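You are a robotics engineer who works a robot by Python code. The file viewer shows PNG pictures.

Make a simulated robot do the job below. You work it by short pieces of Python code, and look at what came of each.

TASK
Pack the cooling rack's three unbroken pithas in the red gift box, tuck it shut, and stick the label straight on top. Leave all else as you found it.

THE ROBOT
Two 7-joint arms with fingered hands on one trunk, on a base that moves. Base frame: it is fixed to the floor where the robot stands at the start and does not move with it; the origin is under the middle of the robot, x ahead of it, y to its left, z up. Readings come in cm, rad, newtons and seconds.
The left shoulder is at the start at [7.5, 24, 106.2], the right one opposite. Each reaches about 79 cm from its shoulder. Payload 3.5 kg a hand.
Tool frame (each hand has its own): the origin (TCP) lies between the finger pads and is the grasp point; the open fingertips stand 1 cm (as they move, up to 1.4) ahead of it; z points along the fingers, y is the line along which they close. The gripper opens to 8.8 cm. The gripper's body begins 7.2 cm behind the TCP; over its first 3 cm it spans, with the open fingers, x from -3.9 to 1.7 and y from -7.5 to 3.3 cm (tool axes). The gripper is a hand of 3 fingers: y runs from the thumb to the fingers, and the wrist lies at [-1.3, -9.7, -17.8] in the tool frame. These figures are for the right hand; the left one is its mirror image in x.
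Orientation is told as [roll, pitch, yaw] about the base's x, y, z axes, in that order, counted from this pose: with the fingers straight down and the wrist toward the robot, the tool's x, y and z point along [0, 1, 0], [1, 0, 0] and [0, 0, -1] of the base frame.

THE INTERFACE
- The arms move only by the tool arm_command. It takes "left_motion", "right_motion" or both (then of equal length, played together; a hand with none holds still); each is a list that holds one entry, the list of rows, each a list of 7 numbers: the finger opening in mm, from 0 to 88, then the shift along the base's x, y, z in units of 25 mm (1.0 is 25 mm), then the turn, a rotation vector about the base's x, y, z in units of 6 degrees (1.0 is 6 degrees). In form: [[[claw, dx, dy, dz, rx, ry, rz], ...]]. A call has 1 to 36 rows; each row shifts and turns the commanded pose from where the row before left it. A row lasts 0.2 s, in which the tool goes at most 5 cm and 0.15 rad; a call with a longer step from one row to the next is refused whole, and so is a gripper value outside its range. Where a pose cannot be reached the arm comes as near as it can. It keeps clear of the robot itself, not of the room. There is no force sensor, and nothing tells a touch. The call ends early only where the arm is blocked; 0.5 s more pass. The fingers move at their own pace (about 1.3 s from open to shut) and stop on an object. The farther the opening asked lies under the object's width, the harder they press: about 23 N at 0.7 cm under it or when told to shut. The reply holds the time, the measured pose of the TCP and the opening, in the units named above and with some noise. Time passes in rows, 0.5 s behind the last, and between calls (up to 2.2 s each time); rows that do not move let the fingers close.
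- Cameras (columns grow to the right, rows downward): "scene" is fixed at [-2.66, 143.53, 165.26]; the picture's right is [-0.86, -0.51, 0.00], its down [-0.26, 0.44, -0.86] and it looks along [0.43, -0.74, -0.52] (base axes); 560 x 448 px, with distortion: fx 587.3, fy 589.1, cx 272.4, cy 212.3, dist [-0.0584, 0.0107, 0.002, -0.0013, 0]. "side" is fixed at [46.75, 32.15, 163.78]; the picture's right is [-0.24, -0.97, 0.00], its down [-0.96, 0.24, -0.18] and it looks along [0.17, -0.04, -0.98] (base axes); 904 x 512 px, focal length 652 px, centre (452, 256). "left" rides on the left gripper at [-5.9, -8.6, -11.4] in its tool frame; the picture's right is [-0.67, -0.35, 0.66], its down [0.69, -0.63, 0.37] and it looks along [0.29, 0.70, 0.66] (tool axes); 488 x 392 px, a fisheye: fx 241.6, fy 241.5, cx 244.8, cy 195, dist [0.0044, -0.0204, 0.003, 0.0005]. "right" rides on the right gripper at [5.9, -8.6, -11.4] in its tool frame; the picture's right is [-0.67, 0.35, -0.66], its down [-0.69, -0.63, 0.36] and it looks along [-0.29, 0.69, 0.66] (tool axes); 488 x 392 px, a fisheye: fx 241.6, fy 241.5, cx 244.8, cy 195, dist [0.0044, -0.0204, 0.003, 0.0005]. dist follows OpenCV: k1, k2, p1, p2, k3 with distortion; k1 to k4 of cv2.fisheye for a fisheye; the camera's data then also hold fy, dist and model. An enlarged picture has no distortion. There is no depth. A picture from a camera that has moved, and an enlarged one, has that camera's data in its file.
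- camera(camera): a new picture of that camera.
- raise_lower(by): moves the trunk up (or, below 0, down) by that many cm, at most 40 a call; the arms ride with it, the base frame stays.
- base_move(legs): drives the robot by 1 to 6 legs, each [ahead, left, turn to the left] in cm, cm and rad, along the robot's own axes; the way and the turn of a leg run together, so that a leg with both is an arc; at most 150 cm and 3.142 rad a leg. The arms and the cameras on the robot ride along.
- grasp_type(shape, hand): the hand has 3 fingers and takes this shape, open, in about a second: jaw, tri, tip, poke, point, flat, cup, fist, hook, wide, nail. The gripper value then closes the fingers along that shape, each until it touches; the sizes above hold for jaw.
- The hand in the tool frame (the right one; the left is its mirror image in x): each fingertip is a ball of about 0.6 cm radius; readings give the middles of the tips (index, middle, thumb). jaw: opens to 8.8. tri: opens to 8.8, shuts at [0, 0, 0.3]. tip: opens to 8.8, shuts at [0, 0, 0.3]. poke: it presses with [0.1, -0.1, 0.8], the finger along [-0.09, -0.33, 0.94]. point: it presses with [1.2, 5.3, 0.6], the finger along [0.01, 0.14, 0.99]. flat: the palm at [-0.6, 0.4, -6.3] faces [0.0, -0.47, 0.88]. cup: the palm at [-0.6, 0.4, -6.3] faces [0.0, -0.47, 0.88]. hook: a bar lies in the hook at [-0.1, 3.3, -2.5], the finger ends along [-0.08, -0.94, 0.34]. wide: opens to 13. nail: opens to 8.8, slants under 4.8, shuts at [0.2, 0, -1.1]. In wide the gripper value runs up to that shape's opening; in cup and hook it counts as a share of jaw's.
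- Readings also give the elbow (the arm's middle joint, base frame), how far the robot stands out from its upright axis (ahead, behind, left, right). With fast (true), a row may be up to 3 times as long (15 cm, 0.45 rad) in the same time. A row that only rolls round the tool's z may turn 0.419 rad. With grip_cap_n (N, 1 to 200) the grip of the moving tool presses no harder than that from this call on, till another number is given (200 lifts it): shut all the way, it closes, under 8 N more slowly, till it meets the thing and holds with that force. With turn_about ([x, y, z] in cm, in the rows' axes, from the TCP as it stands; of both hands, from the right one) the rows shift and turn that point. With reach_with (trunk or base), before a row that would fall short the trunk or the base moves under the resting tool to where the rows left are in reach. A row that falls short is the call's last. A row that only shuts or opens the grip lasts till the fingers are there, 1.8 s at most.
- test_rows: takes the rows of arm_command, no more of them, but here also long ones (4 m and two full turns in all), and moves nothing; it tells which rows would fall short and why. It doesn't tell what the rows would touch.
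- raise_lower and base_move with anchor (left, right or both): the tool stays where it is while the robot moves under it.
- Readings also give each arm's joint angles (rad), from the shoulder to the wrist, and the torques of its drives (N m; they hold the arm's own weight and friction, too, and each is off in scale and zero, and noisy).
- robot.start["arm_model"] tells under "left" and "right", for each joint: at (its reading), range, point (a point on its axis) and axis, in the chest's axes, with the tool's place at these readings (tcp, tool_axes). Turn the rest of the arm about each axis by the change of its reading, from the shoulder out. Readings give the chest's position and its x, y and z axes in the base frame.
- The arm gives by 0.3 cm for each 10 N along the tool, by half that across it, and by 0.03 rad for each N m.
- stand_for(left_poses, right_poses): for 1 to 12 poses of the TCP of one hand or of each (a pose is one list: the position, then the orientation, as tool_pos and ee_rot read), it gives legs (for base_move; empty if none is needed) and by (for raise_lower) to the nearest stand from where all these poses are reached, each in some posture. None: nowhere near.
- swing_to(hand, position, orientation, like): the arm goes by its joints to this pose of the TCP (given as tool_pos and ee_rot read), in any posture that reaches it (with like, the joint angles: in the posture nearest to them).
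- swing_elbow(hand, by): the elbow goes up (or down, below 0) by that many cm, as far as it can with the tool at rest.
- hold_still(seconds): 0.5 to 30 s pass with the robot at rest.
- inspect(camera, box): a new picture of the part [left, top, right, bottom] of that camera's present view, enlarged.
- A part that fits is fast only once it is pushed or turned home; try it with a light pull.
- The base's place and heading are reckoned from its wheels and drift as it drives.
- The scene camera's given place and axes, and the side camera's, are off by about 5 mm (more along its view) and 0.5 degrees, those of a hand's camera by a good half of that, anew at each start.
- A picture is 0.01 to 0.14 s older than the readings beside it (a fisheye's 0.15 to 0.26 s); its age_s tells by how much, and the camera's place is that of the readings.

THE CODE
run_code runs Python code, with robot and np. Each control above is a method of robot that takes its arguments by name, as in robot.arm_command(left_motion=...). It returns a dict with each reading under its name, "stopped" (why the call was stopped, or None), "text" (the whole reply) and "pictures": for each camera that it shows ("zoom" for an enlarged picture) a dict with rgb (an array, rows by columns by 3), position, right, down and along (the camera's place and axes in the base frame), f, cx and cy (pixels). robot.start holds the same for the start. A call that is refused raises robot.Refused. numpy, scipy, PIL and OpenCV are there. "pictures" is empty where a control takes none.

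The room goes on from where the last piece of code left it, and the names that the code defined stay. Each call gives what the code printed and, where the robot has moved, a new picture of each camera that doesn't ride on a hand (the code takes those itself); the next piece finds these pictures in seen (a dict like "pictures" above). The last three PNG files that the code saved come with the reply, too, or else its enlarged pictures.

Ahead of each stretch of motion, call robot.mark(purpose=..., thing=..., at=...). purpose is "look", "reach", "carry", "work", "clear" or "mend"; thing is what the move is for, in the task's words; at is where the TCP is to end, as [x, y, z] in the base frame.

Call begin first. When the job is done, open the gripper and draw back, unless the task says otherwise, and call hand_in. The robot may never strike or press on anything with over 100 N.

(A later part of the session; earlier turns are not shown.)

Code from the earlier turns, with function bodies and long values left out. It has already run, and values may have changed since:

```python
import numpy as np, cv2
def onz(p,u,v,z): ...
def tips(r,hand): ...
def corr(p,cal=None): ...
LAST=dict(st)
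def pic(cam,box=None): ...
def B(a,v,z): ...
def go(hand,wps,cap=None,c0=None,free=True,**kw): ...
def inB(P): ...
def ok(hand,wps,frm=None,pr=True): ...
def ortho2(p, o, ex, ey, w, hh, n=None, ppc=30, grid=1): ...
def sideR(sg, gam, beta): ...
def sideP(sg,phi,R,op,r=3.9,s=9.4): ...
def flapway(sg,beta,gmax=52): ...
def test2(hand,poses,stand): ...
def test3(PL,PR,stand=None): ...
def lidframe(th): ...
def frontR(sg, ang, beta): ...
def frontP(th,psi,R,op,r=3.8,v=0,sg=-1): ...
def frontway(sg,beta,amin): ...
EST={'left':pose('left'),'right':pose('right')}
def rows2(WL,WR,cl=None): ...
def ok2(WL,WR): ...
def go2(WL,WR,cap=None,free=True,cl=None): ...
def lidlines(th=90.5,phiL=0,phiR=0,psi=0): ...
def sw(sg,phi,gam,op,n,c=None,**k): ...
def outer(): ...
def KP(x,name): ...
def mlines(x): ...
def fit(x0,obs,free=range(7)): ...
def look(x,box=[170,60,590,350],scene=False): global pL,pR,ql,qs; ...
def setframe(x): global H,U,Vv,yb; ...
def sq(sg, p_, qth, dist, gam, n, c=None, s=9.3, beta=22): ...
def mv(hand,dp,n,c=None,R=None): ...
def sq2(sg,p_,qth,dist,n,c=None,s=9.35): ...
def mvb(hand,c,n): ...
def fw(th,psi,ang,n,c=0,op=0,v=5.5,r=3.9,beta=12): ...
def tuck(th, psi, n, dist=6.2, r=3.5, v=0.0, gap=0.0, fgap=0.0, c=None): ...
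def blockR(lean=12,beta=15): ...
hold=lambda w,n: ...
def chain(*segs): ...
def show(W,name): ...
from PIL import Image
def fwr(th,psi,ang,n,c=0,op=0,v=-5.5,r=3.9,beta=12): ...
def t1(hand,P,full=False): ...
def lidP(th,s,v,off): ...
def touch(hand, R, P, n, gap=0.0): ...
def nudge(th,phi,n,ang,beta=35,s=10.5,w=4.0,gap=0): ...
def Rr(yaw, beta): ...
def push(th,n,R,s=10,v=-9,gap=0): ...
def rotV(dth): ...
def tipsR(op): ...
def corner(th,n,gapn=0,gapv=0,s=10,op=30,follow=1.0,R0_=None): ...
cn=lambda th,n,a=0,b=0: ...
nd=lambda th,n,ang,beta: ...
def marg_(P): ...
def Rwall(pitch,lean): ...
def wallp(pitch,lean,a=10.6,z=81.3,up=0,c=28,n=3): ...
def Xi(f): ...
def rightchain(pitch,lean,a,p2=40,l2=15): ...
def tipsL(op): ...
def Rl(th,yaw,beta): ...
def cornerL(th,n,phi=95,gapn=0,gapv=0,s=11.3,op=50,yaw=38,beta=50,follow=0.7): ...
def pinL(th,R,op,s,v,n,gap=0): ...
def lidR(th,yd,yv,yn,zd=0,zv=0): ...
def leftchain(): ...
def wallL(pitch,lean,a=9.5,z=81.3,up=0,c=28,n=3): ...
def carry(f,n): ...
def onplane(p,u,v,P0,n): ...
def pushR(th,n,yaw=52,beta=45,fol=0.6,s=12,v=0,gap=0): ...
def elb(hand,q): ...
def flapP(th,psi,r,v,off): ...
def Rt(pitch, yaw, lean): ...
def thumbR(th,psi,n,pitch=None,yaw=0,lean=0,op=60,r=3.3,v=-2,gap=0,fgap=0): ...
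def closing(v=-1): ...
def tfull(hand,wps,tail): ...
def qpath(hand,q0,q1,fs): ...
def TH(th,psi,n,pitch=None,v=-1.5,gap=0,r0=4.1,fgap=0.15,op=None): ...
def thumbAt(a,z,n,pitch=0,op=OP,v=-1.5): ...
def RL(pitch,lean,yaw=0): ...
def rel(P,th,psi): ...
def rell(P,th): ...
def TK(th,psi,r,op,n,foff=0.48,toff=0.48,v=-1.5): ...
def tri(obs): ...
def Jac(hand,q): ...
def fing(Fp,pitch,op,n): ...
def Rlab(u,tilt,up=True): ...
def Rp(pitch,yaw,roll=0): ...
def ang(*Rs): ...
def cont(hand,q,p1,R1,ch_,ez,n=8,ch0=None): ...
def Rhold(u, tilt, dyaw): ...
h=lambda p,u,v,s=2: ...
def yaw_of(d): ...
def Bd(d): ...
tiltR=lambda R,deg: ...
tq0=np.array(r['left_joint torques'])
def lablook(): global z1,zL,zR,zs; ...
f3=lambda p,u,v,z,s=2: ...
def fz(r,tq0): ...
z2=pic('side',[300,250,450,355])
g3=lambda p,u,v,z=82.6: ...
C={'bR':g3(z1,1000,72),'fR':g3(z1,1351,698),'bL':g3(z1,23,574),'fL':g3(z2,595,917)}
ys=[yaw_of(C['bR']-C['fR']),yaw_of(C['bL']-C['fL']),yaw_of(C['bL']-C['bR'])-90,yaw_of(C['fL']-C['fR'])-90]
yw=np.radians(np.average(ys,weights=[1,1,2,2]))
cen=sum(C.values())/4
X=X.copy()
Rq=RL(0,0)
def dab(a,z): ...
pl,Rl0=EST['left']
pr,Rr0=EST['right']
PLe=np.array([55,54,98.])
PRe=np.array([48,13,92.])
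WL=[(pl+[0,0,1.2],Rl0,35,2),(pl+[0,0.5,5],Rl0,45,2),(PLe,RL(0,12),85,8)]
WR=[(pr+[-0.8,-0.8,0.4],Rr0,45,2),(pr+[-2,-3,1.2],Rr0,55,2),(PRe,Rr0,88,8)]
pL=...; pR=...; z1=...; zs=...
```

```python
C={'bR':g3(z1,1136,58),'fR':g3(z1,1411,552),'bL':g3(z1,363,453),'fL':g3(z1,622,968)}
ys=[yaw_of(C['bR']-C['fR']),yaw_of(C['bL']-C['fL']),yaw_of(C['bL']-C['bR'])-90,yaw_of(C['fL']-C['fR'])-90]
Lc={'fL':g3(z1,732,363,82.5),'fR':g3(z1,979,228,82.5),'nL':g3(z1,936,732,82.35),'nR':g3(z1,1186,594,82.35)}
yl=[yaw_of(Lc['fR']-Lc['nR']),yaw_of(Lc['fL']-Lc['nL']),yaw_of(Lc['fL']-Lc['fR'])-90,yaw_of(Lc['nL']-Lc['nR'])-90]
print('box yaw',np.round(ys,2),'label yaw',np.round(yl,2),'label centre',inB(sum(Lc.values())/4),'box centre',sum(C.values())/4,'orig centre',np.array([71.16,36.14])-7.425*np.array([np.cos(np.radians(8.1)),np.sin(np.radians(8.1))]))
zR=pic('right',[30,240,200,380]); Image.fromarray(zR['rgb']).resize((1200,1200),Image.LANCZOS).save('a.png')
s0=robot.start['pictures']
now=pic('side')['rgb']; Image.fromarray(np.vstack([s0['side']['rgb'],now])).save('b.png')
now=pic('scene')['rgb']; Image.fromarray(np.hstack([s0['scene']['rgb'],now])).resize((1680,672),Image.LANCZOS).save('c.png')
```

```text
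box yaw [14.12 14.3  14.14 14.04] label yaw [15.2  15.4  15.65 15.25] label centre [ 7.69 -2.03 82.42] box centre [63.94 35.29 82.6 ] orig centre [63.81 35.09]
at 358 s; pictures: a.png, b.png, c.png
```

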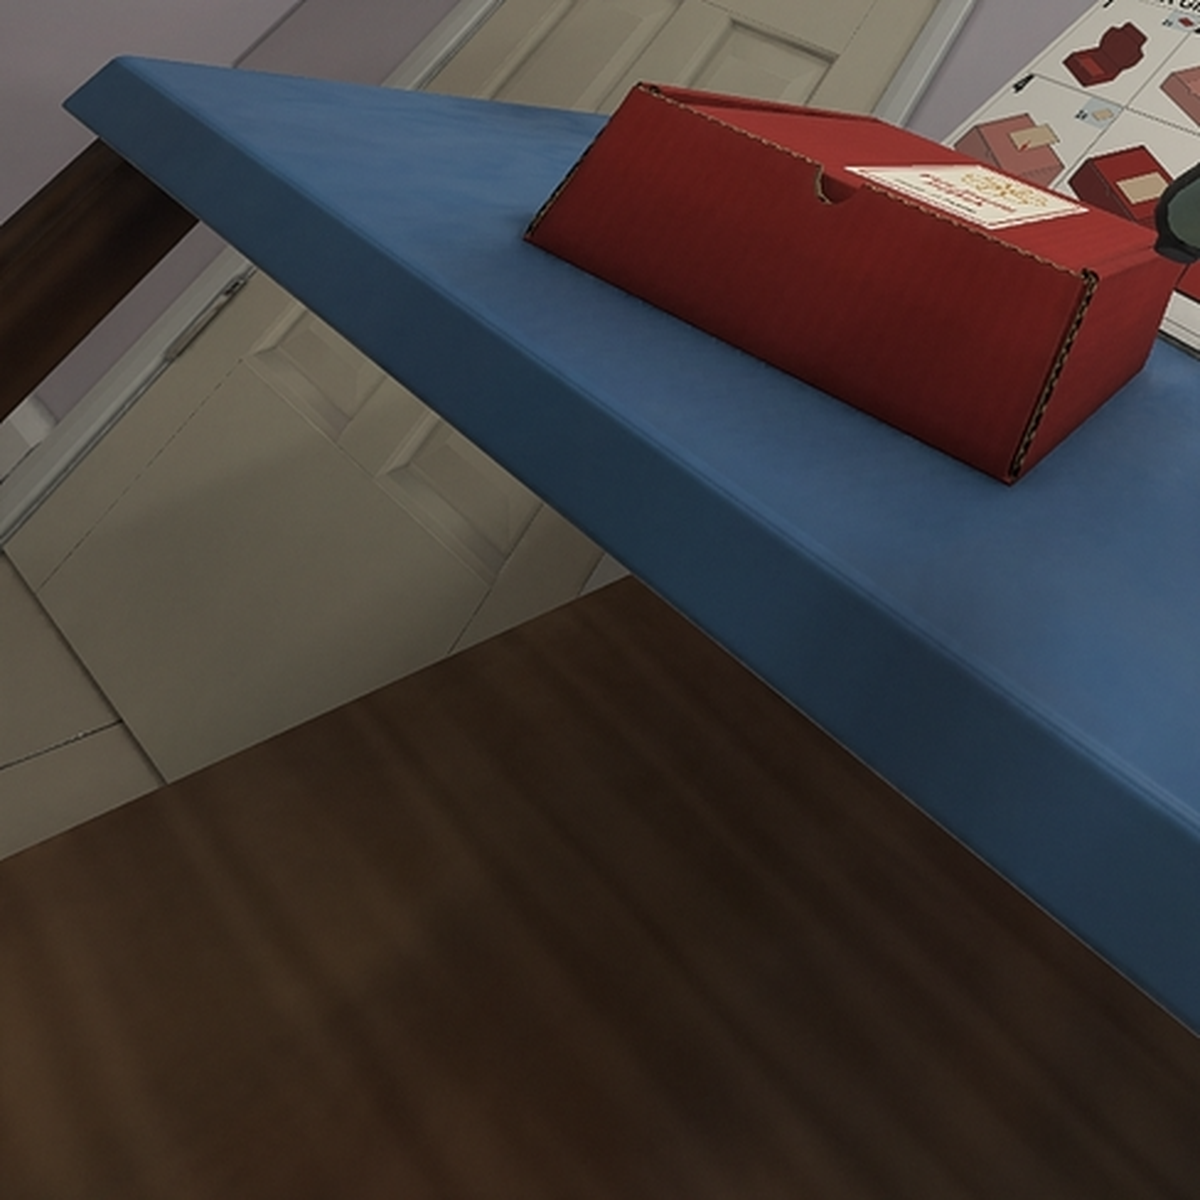

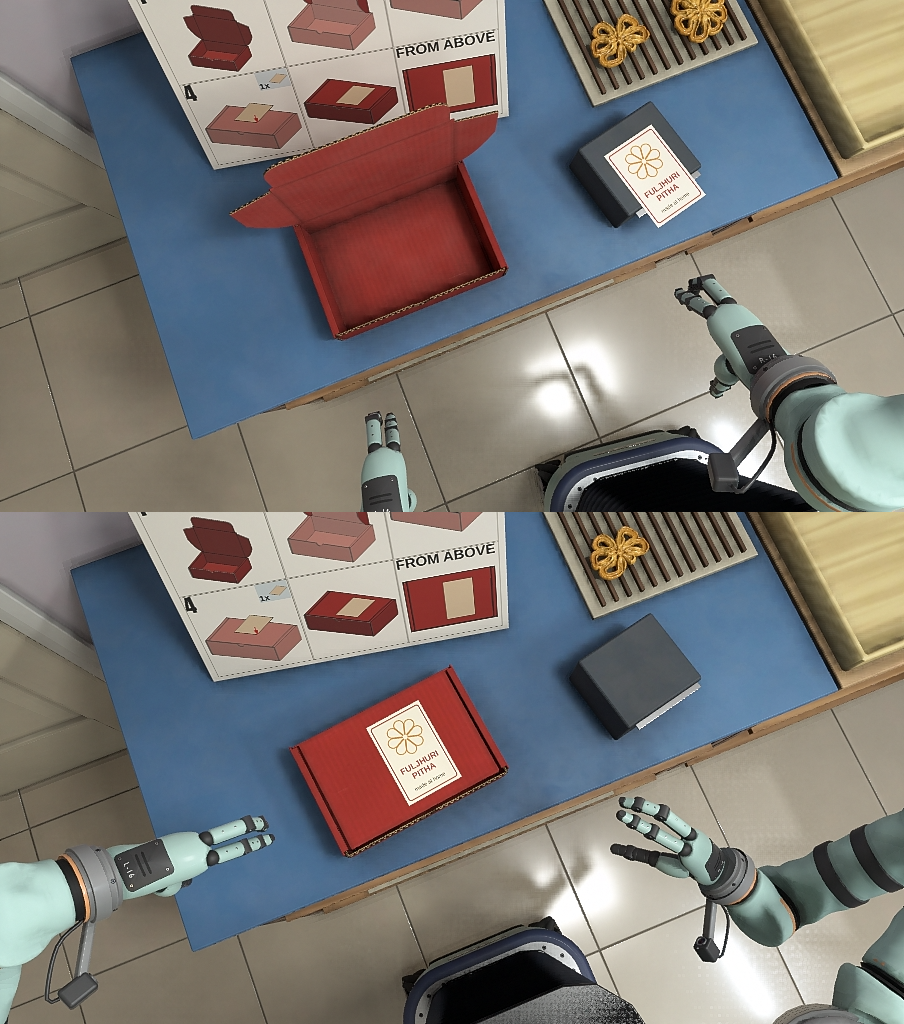

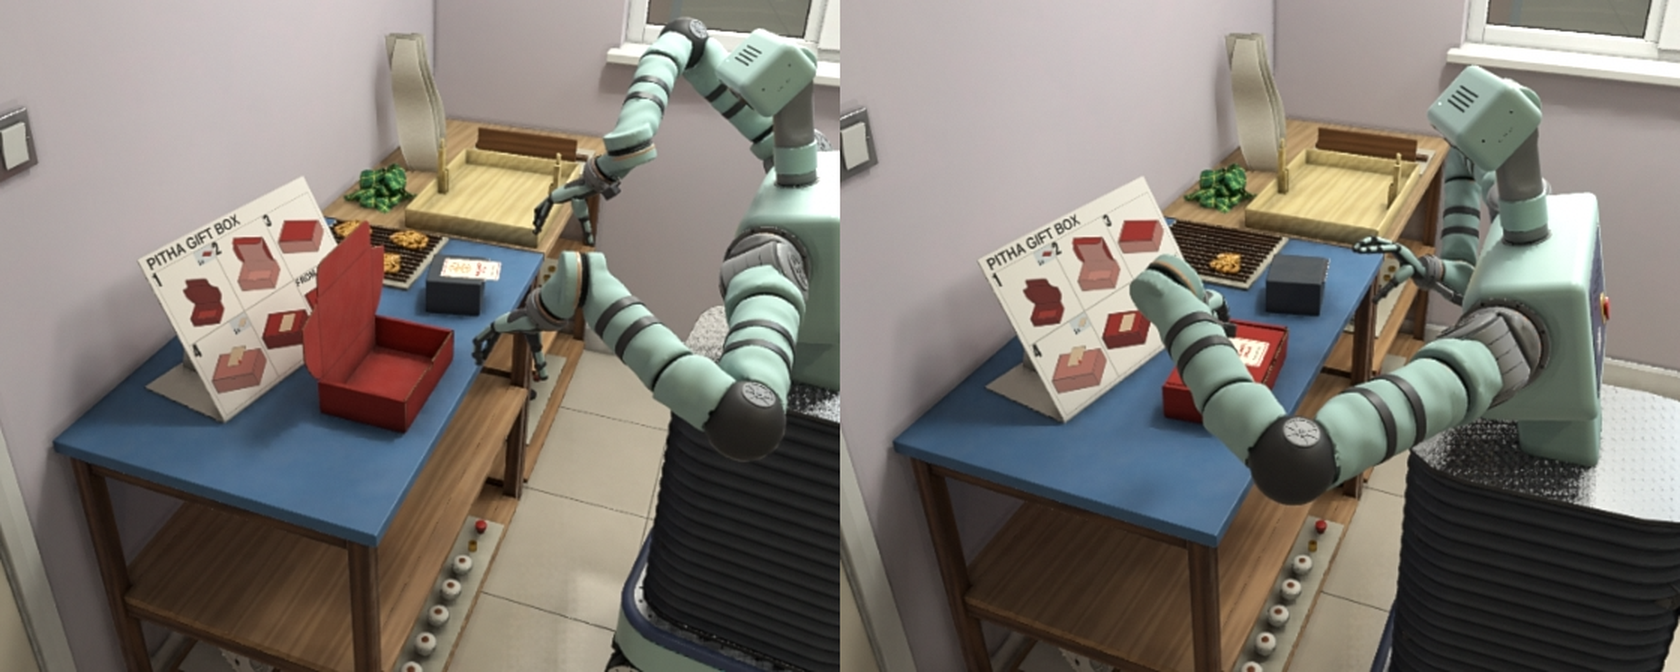

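Request:
hand_in()

```text
Handed in.
```

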